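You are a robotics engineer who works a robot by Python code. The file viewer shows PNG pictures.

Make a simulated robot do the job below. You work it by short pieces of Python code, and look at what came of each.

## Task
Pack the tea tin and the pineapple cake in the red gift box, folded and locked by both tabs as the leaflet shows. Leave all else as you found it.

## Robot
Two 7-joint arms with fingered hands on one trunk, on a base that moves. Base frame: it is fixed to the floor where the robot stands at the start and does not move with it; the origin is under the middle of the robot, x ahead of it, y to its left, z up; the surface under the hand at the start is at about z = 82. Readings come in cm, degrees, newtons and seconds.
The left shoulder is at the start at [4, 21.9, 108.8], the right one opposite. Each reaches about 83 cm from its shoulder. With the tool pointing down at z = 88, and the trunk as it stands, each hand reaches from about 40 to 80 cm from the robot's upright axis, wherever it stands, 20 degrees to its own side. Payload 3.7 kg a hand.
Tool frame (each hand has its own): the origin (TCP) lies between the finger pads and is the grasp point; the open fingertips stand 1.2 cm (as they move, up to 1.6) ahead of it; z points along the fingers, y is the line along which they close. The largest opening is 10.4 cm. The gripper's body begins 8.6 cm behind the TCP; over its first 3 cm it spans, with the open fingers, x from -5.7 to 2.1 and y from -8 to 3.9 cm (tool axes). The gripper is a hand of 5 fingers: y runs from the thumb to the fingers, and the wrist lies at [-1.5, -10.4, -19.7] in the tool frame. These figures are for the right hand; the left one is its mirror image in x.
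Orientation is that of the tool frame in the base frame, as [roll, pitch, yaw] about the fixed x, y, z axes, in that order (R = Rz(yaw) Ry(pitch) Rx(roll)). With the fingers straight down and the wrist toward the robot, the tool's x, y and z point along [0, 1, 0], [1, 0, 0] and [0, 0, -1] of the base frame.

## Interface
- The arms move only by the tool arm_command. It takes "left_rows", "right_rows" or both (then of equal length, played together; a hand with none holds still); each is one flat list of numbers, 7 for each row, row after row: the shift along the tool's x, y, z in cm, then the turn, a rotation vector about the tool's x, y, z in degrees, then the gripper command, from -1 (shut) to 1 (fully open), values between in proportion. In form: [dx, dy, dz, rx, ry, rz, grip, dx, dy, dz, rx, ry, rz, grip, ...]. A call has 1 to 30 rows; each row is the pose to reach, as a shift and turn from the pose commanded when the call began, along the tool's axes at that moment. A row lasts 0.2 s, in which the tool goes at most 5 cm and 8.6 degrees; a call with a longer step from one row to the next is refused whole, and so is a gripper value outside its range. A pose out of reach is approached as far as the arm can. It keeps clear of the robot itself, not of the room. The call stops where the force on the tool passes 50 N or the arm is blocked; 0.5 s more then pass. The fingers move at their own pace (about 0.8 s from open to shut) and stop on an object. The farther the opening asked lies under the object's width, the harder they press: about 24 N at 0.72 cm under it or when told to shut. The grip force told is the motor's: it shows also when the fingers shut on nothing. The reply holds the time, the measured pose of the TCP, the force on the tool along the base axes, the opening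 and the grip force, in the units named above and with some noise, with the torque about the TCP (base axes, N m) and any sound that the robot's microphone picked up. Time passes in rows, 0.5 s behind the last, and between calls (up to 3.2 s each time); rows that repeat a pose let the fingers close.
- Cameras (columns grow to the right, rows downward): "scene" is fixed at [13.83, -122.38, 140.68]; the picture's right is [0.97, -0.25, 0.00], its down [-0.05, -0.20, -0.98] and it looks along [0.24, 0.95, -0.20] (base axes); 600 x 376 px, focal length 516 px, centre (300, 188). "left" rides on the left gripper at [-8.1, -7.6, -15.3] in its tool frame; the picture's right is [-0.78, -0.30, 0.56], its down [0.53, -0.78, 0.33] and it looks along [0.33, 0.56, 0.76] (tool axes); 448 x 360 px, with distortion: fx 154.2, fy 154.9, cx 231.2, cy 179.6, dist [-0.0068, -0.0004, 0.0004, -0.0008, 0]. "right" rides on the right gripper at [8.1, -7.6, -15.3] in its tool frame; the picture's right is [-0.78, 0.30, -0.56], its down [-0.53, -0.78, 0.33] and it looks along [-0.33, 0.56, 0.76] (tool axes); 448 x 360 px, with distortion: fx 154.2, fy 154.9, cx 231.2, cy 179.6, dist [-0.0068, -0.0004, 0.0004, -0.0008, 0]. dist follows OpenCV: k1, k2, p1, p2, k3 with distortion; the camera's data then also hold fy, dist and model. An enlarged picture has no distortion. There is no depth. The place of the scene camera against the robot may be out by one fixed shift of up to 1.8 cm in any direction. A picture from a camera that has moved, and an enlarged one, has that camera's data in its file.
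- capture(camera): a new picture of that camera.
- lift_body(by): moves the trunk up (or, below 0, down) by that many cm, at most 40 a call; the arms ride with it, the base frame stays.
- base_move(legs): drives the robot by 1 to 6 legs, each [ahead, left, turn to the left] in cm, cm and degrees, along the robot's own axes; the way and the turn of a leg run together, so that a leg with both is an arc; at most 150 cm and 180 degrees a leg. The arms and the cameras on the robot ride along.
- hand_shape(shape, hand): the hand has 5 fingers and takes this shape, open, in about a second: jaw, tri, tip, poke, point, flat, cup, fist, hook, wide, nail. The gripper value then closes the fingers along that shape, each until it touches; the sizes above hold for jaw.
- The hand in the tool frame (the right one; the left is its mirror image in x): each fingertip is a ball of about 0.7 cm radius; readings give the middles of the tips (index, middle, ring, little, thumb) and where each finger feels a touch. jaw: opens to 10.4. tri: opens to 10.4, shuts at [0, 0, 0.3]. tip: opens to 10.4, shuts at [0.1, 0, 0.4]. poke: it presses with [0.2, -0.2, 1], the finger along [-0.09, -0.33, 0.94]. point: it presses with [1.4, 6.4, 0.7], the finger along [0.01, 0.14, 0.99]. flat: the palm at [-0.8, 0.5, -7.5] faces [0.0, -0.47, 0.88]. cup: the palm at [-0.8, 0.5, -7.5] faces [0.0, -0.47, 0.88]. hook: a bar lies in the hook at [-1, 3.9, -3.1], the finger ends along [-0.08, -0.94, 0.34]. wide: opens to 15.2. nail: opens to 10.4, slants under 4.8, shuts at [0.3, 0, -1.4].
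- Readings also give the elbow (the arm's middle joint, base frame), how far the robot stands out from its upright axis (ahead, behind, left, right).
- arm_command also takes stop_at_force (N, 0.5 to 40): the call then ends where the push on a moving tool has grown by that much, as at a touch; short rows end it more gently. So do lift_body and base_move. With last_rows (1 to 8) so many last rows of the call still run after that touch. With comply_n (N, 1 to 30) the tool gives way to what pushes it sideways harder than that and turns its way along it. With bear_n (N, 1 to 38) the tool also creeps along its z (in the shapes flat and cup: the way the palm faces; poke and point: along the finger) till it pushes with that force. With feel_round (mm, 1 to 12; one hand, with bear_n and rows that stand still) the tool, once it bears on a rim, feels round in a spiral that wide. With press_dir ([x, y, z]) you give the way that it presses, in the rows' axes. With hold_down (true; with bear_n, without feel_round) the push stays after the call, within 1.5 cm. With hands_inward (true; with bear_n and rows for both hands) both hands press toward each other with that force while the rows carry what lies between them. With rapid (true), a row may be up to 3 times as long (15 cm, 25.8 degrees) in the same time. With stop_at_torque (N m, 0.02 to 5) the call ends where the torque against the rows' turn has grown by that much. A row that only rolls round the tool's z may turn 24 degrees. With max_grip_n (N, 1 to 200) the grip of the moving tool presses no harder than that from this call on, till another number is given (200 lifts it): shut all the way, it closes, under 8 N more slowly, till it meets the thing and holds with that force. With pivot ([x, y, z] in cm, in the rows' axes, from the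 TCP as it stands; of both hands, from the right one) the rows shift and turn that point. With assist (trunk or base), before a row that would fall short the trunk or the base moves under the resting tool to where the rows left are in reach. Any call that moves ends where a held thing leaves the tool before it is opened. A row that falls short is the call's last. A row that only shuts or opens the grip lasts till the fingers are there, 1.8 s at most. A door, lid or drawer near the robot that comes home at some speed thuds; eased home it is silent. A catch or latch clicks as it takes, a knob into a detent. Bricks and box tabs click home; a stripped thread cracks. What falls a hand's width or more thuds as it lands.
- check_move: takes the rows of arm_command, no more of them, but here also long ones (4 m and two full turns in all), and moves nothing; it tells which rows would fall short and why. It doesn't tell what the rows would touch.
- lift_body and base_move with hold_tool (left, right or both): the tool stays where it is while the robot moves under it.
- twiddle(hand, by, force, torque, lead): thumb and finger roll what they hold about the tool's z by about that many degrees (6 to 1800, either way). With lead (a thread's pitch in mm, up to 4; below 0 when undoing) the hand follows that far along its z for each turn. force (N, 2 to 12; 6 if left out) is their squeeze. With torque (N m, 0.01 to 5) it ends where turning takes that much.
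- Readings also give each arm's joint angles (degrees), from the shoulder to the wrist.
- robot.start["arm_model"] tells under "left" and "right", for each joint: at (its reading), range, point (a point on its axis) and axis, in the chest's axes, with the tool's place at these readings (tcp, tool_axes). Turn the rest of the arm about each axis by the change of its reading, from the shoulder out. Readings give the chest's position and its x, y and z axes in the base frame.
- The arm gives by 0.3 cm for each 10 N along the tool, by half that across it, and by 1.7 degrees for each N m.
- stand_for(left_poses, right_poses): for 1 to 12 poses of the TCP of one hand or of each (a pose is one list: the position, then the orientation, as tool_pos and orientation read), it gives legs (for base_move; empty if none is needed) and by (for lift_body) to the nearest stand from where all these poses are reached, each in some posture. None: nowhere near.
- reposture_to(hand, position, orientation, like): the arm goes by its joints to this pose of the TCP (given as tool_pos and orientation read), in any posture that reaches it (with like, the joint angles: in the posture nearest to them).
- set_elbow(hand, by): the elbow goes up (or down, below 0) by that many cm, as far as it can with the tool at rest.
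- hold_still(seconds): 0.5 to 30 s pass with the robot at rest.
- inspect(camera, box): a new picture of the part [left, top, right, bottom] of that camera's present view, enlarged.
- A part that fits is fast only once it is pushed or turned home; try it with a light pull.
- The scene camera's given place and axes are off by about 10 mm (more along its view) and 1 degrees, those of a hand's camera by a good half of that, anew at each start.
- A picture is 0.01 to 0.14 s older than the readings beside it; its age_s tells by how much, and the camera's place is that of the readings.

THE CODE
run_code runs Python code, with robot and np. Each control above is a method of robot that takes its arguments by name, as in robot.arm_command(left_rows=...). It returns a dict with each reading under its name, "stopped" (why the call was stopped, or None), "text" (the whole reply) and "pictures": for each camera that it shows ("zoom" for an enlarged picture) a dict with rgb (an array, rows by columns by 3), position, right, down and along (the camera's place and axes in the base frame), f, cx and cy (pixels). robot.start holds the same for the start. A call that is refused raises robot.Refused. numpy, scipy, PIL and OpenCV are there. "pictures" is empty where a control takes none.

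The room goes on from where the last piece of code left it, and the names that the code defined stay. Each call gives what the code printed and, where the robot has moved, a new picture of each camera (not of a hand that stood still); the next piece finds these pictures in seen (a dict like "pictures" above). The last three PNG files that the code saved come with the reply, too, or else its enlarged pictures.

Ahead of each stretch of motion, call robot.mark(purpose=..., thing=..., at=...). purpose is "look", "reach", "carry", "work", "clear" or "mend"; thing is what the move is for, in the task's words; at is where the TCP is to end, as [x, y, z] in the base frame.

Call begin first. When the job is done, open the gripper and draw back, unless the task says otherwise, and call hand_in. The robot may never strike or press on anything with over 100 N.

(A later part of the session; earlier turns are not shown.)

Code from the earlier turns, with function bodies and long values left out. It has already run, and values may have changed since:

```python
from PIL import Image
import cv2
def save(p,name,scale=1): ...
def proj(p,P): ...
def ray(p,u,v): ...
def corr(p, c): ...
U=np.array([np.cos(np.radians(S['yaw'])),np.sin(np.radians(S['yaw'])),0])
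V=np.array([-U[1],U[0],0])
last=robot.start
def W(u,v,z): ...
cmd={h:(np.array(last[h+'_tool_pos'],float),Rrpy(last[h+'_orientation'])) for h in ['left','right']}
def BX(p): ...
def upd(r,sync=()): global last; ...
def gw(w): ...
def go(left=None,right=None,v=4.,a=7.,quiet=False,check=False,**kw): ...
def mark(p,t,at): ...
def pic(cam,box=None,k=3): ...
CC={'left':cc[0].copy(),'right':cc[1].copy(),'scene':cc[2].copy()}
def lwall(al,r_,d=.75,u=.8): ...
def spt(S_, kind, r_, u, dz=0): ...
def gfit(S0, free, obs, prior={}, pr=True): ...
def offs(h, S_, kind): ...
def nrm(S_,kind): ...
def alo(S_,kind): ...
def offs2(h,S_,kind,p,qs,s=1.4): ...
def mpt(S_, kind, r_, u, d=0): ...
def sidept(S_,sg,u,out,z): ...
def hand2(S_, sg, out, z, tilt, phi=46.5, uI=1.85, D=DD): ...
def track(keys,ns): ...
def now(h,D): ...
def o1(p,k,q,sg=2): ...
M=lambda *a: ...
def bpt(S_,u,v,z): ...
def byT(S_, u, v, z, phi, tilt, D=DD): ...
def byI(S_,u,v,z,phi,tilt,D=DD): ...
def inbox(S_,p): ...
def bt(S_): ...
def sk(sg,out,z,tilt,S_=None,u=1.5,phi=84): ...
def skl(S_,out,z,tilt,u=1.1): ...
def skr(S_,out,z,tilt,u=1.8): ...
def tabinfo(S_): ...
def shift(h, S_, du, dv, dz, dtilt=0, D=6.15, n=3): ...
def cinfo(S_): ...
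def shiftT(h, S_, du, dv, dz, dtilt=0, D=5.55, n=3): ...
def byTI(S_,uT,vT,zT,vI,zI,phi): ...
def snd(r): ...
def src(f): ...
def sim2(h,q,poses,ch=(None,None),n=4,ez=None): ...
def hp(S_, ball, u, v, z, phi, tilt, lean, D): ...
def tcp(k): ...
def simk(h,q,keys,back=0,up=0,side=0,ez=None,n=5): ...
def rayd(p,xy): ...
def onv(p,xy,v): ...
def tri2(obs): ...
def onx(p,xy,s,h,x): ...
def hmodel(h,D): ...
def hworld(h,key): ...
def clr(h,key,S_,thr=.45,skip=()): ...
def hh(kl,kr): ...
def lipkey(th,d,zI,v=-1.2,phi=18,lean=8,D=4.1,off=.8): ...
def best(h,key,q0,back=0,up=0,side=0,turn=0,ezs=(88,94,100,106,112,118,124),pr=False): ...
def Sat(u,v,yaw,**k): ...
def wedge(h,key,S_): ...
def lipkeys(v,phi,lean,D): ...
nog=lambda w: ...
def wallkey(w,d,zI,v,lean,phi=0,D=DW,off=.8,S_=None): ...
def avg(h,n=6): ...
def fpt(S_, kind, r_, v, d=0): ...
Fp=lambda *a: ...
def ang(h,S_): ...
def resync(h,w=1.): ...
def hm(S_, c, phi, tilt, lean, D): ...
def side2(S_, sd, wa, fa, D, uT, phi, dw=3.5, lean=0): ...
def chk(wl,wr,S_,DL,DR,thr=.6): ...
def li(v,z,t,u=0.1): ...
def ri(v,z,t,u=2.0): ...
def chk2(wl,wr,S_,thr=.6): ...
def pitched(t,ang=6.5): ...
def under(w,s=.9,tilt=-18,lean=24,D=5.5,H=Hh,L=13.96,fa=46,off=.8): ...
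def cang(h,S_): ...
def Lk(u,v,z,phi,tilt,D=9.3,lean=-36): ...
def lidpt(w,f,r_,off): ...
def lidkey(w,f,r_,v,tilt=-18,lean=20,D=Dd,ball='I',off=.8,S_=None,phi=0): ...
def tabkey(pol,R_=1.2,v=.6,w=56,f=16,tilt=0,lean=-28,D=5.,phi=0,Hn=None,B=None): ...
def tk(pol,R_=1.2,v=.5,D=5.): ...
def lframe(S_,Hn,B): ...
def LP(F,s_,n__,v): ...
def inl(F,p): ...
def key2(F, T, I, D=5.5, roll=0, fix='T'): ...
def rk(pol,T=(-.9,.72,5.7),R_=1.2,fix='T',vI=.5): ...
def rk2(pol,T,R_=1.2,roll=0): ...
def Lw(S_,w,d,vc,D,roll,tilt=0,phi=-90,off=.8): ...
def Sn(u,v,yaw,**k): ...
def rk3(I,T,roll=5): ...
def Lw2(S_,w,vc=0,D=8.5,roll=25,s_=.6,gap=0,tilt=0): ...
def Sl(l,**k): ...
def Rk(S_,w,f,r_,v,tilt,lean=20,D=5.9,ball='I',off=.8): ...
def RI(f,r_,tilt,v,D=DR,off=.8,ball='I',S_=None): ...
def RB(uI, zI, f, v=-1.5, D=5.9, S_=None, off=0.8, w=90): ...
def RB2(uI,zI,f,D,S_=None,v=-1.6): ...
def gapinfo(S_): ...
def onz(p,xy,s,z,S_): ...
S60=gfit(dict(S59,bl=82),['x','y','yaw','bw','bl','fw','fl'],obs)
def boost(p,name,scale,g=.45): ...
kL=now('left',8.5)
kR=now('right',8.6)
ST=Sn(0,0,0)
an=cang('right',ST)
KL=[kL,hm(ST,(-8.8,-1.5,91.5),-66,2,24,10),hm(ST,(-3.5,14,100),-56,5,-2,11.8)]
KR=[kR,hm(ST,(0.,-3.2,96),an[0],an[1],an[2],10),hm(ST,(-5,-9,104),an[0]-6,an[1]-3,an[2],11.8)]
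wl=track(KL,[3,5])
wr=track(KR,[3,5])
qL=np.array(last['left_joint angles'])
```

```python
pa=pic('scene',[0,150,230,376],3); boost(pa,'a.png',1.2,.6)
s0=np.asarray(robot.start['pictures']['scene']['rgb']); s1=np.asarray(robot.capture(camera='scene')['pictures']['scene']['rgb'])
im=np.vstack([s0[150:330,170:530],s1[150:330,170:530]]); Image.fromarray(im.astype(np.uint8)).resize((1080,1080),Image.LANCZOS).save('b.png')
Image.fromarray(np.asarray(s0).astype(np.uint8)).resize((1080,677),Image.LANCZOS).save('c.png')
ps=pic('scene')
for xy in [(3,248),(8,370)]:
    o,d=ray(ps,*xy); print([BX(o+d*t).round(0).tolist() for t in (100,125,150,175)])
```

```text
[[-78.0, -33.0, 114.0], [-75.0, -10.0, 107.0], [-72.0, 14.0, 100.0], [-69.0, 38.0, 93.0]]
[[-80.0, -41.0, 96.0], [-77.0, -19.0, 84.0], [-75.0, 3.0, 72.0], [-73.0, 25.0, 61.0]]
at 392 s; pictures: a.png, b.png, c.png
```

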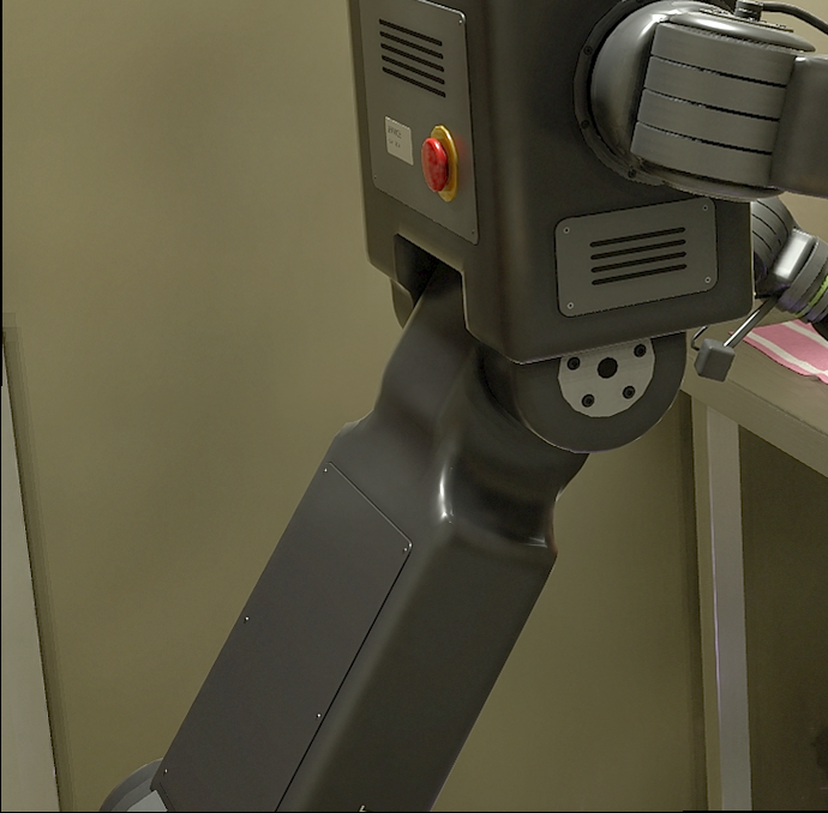

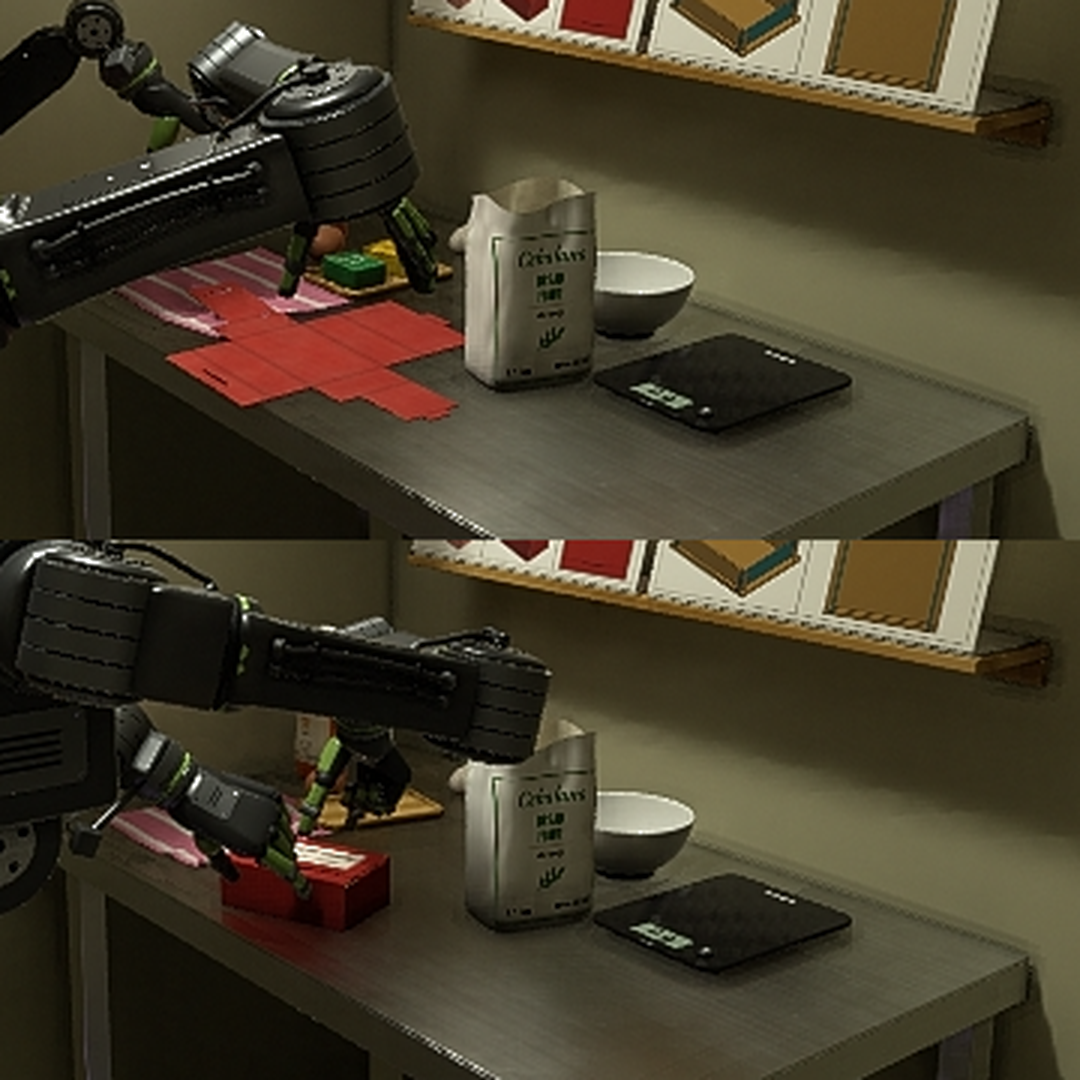

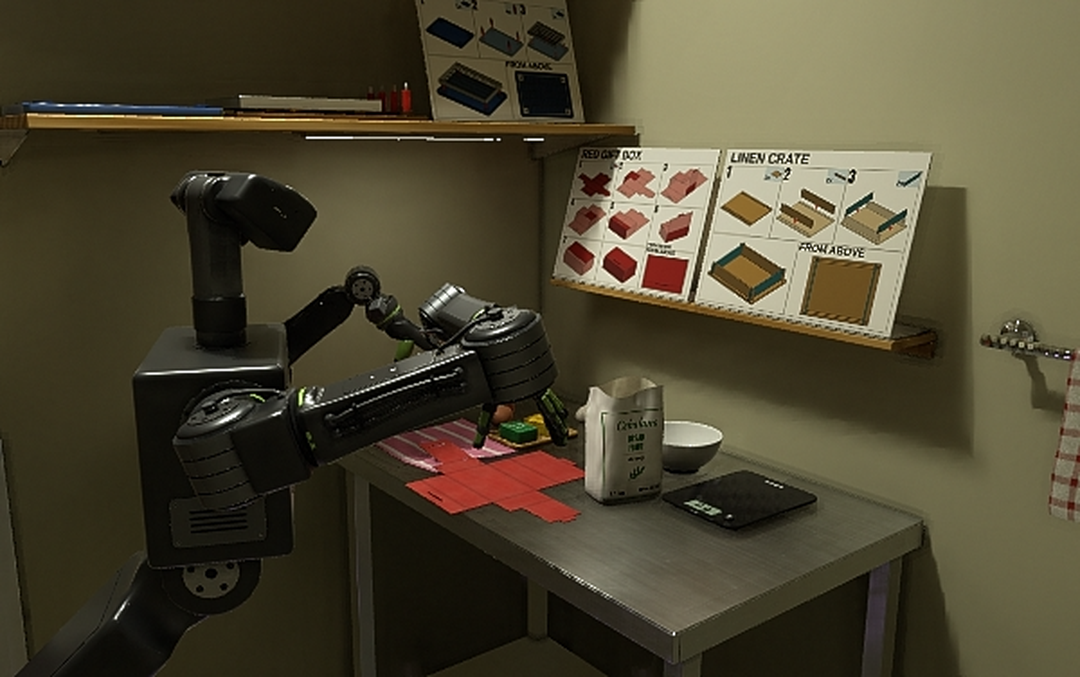

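```python
KR=[kR,hm(ST,(1.0,-3.0,95),an[0],an[1],an[2],9.5),hm(ST,(0.,-5,101),an[0]-3,an[1]-2,an[2],11.8)]
KL=[kL,(kL[0]-kL[1][:,1]*0+kL[1][:,1]*.5,kL[1],9.5),(kL[0]+kL[1][:,1]*1.65,kL[1],11.8)]
wr=track(KR,[2,3]); wl=[(cmd['left'][0],cmd['left'][1],g,1) for g in (gw(7.1),gw(8.1),1,1,1)]
wr=[(p,R,g,1) for (p,R,_,_),g in zip(wr,(gw(7.2),gw(8.1),1,1,1))]
chk2(wl,wr,dict(S60,bl=91,bw=90,fw=90),1.2)
mark('clear','red gift box',tcp(KR[-1])[0]-U*10)
r=go(left=wl,right=wr)
if not r['stopped']:
    r=upd(robot.base_move(legs=[[-10,0,0]])); print(r['stopped'],[l for l in r['text'].split('\n') if any(k in l for k in ('clock','heading','touch','heard','tool_pos','width'))])
p7=pic('scene',[190,205,330,300],6); save(p7,'c.png',1.2)
pr_=pic('right'); save(pr_,'b.png',2.2)
```

```text
0  |  | lit1-thb0 3.5
1  |  | lit1-thb0 3.5
2  |  | lit2-thb0 3.2
3  |  | lit2-thb0 3.8
4  |  | lit2-thb0 5.1
t 393.9 stopped None
left tcp [-8.19 -5.53 87.12] err [ 0.02 -0.09 -0.07] 0.2 F [-0.4 -0.   0.4] w 9.25 g 0.0 elbow [-31.  27.  95.] q [ 17  32 -62 135  -5 -74  -7]
right tcp [  0.32  -4.97 101.46] err [0.21 0.11 0.16] 0.2 F [ 0.6 -0.5 -0.3] w 9.2 g 0.0 elbow [-10. -43. 119.] q [  85   22  -83  101 -106   72 -109]
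  > left joints allow a turn about the tool's z of: [230.0, -100.0]
  > right joints allow a turn about the tool's z of: [120.0, -40.0]
None ['clock: 395.9', 'left_tool_pos: [28.4, 19.69, 87.08]', 'left_width: 9.25', 'right_tool_pos: [36.29, 23.56, 101.43]', 'right_width: 9.2', 'robot x, y, heading: [-2.54, 0.78, 23.3]']
at 398 s; pictures: scene, right, left, c.png, b.png
```

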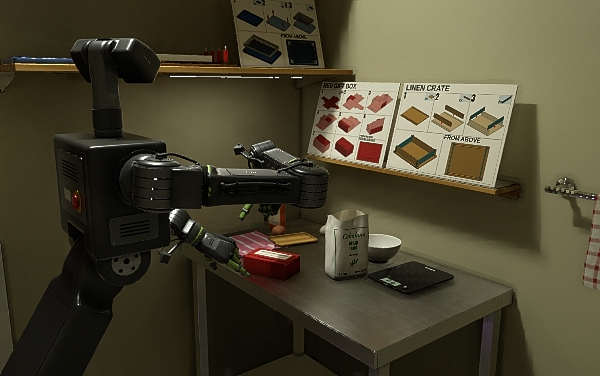

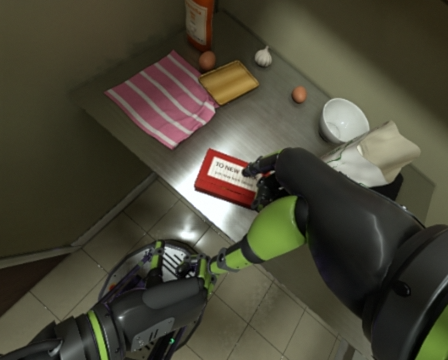

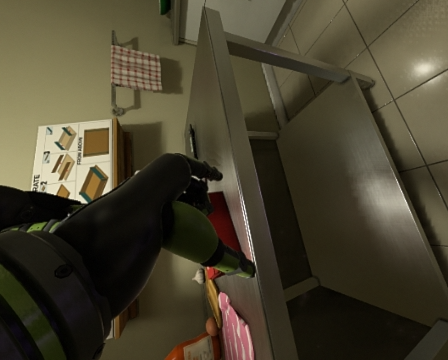

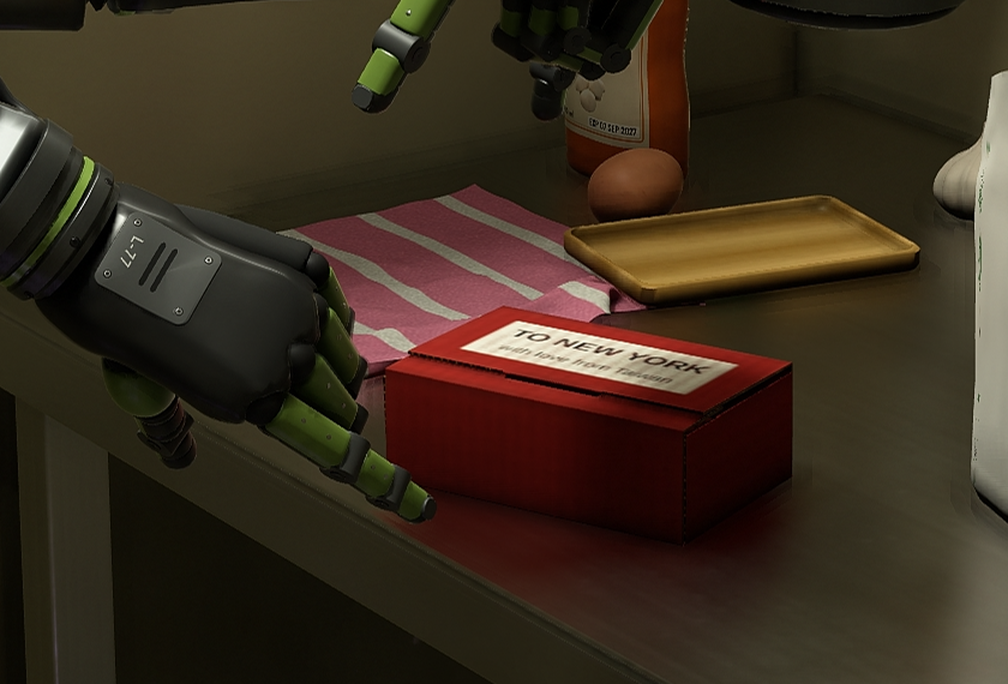

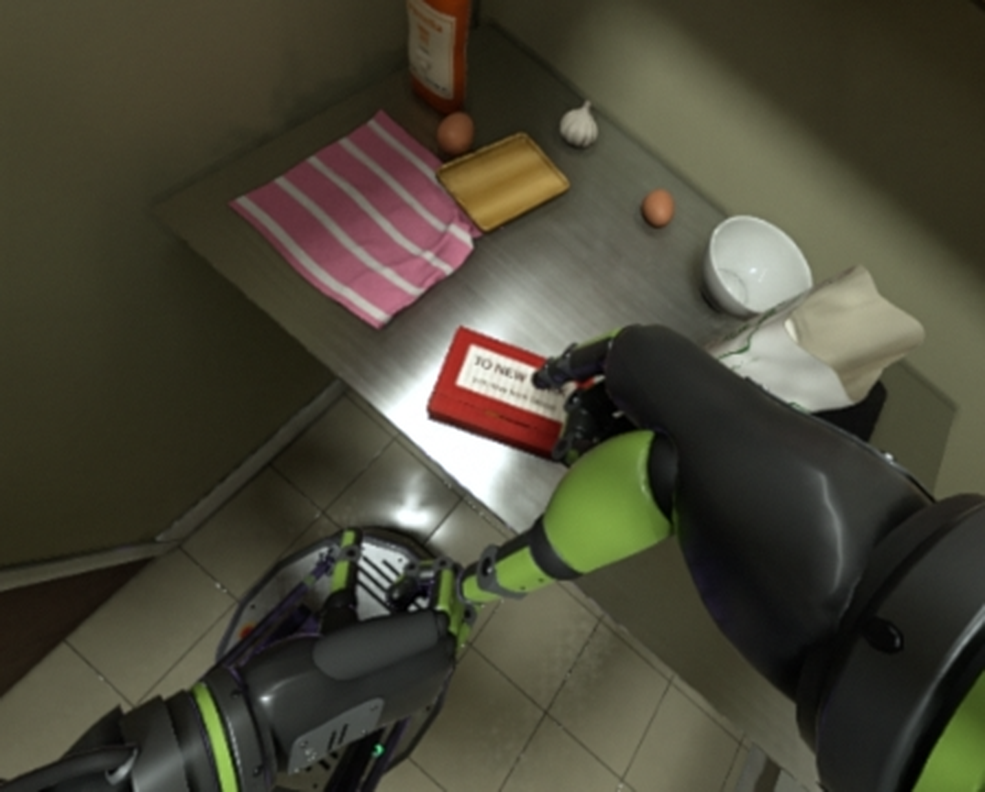

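```python
def topdown(p,z=82.3,sc=10):
    us=np.arange(45,-15,-1/sc); vs=np.arange(48,-30,-1/sc); Vg,Ug=np.meshgrid(vs,us)
    P=np.array(W(0,0,z))[None]+Ug.reshape(-1,1)*U[None]+Vg.reshape(-1,1)*V[None]
    uv=proj(p,P).astype(np.float32).reshape(len(us),len(vs),2)-.5
    return cv2.remap(np.asarray(p['rgb']).astype(np.uint8),uv[...,0],uv[...,1],cv2.INTER_LINEAR)
st=robot.start['pictures']; print(list(st))
ims=[topdown(corr(st['left'],CC['left'])),topdown(corr(st['right'],CC['right'])),topdown(pic('right')),topdown(pic('scene'))]
for im in ims:
    for x in range(0,im.shape[1],100): im[:,x]=(0,255,255)
    for y in range(0,im.shape[0],100): im[y]=(0,255,255)
Image.fromarray(np.vstack([np.hstack(ims[:2]),np.hstack(ims[2:])])).resize((1248,960),Image.LANCZOS).save('a.png')
zb=pic('scene',[240,243,305,285],6); boost(zb,'b.png',2.5,.6)
zr=pic('right',[185,140,265,215],6); save(zr,'c.png',2)
```

```text
['scene', 'right', 'left']
at 404 s; pictures: a.png, b.png, c.png
```

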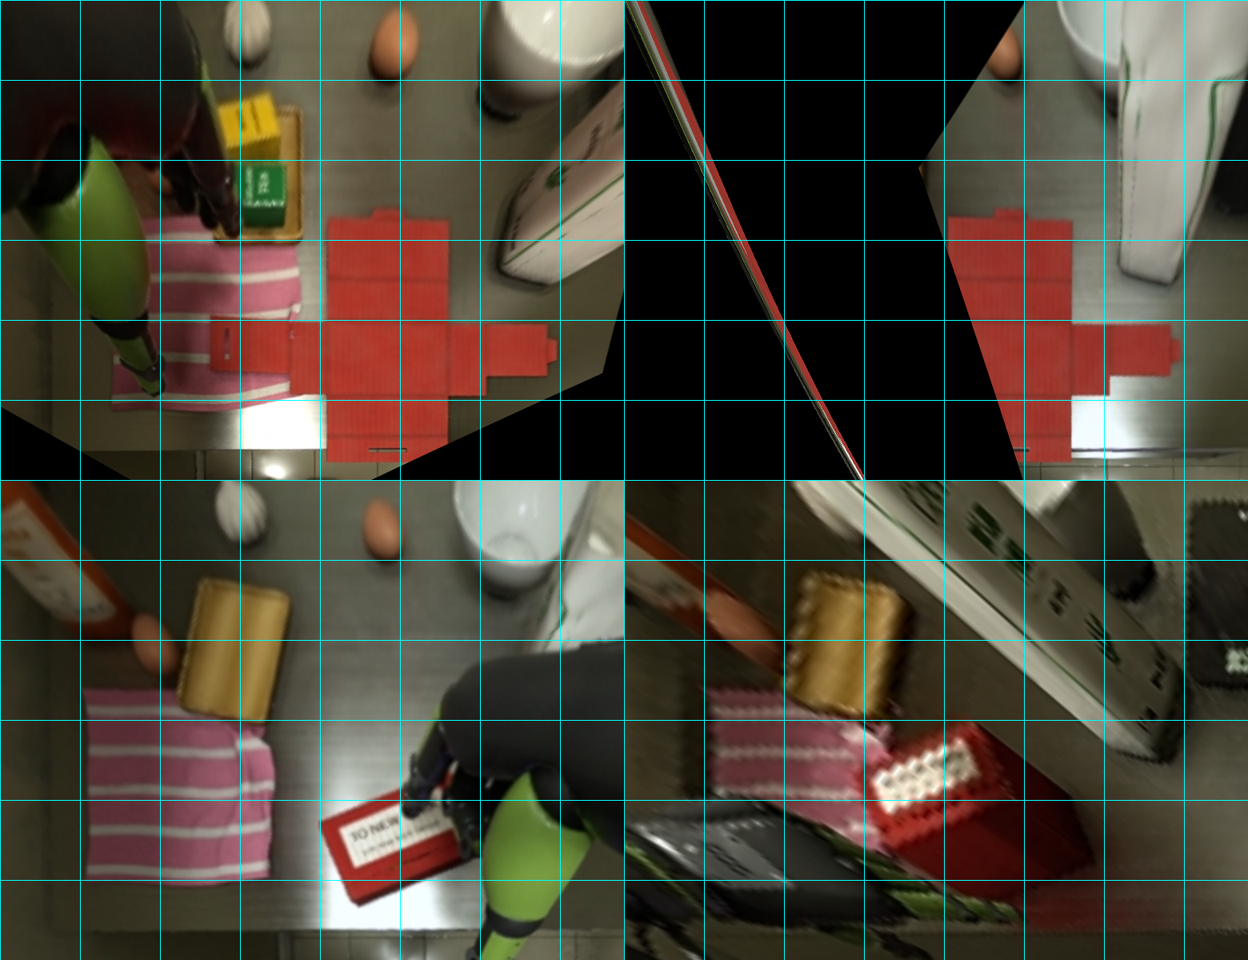

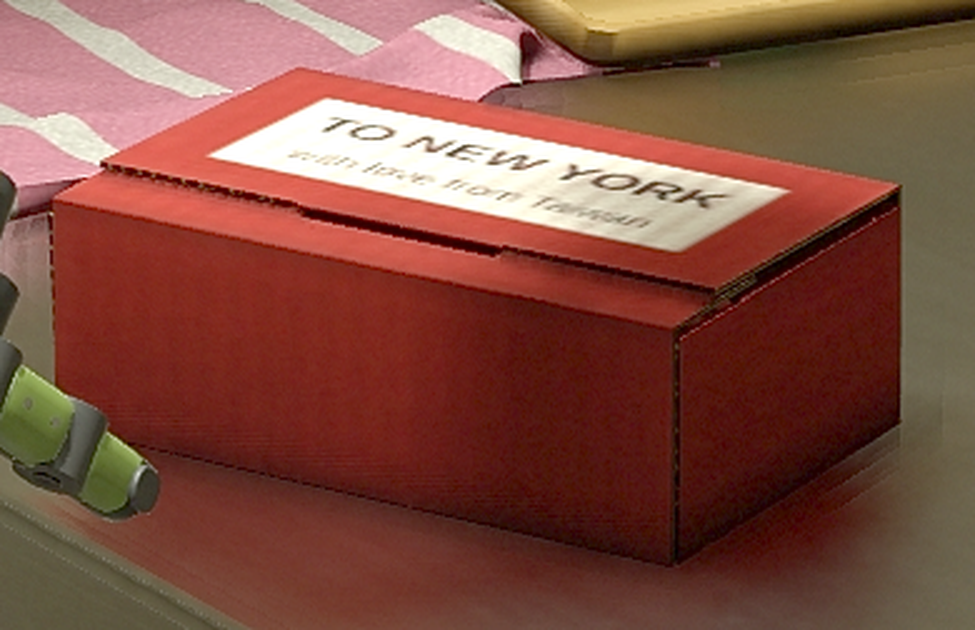

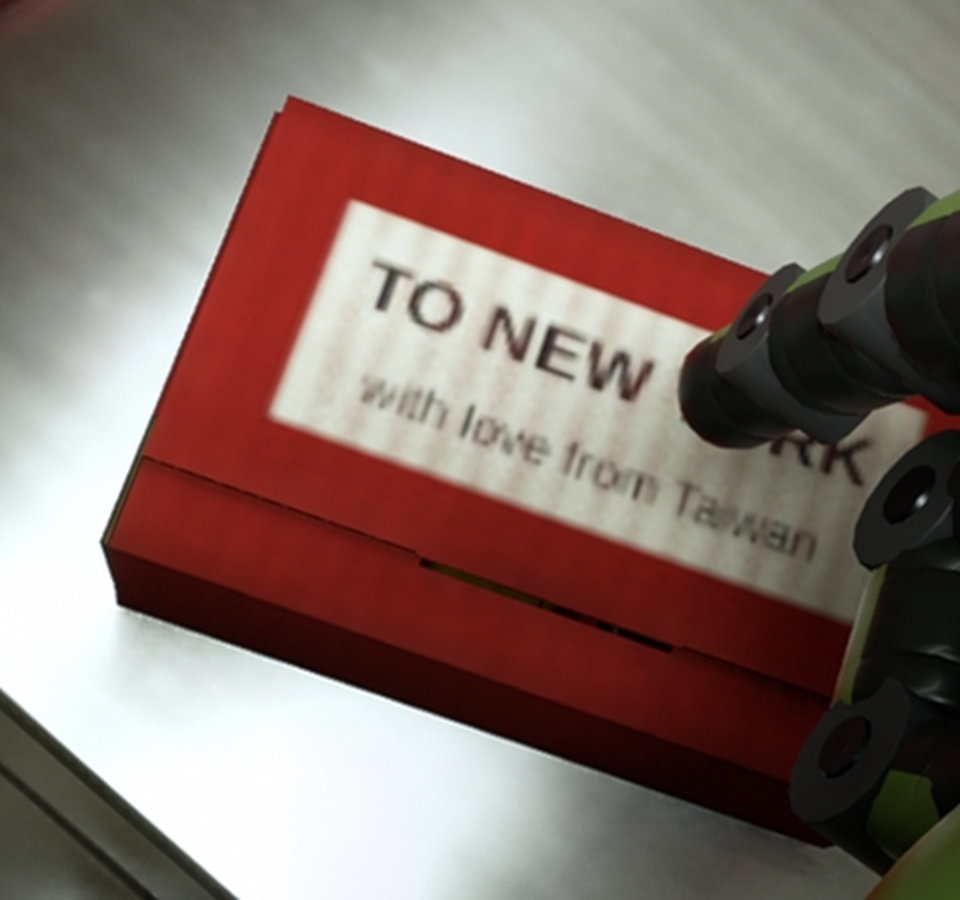

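Request:
hand_in()

```text
Handed in.
```

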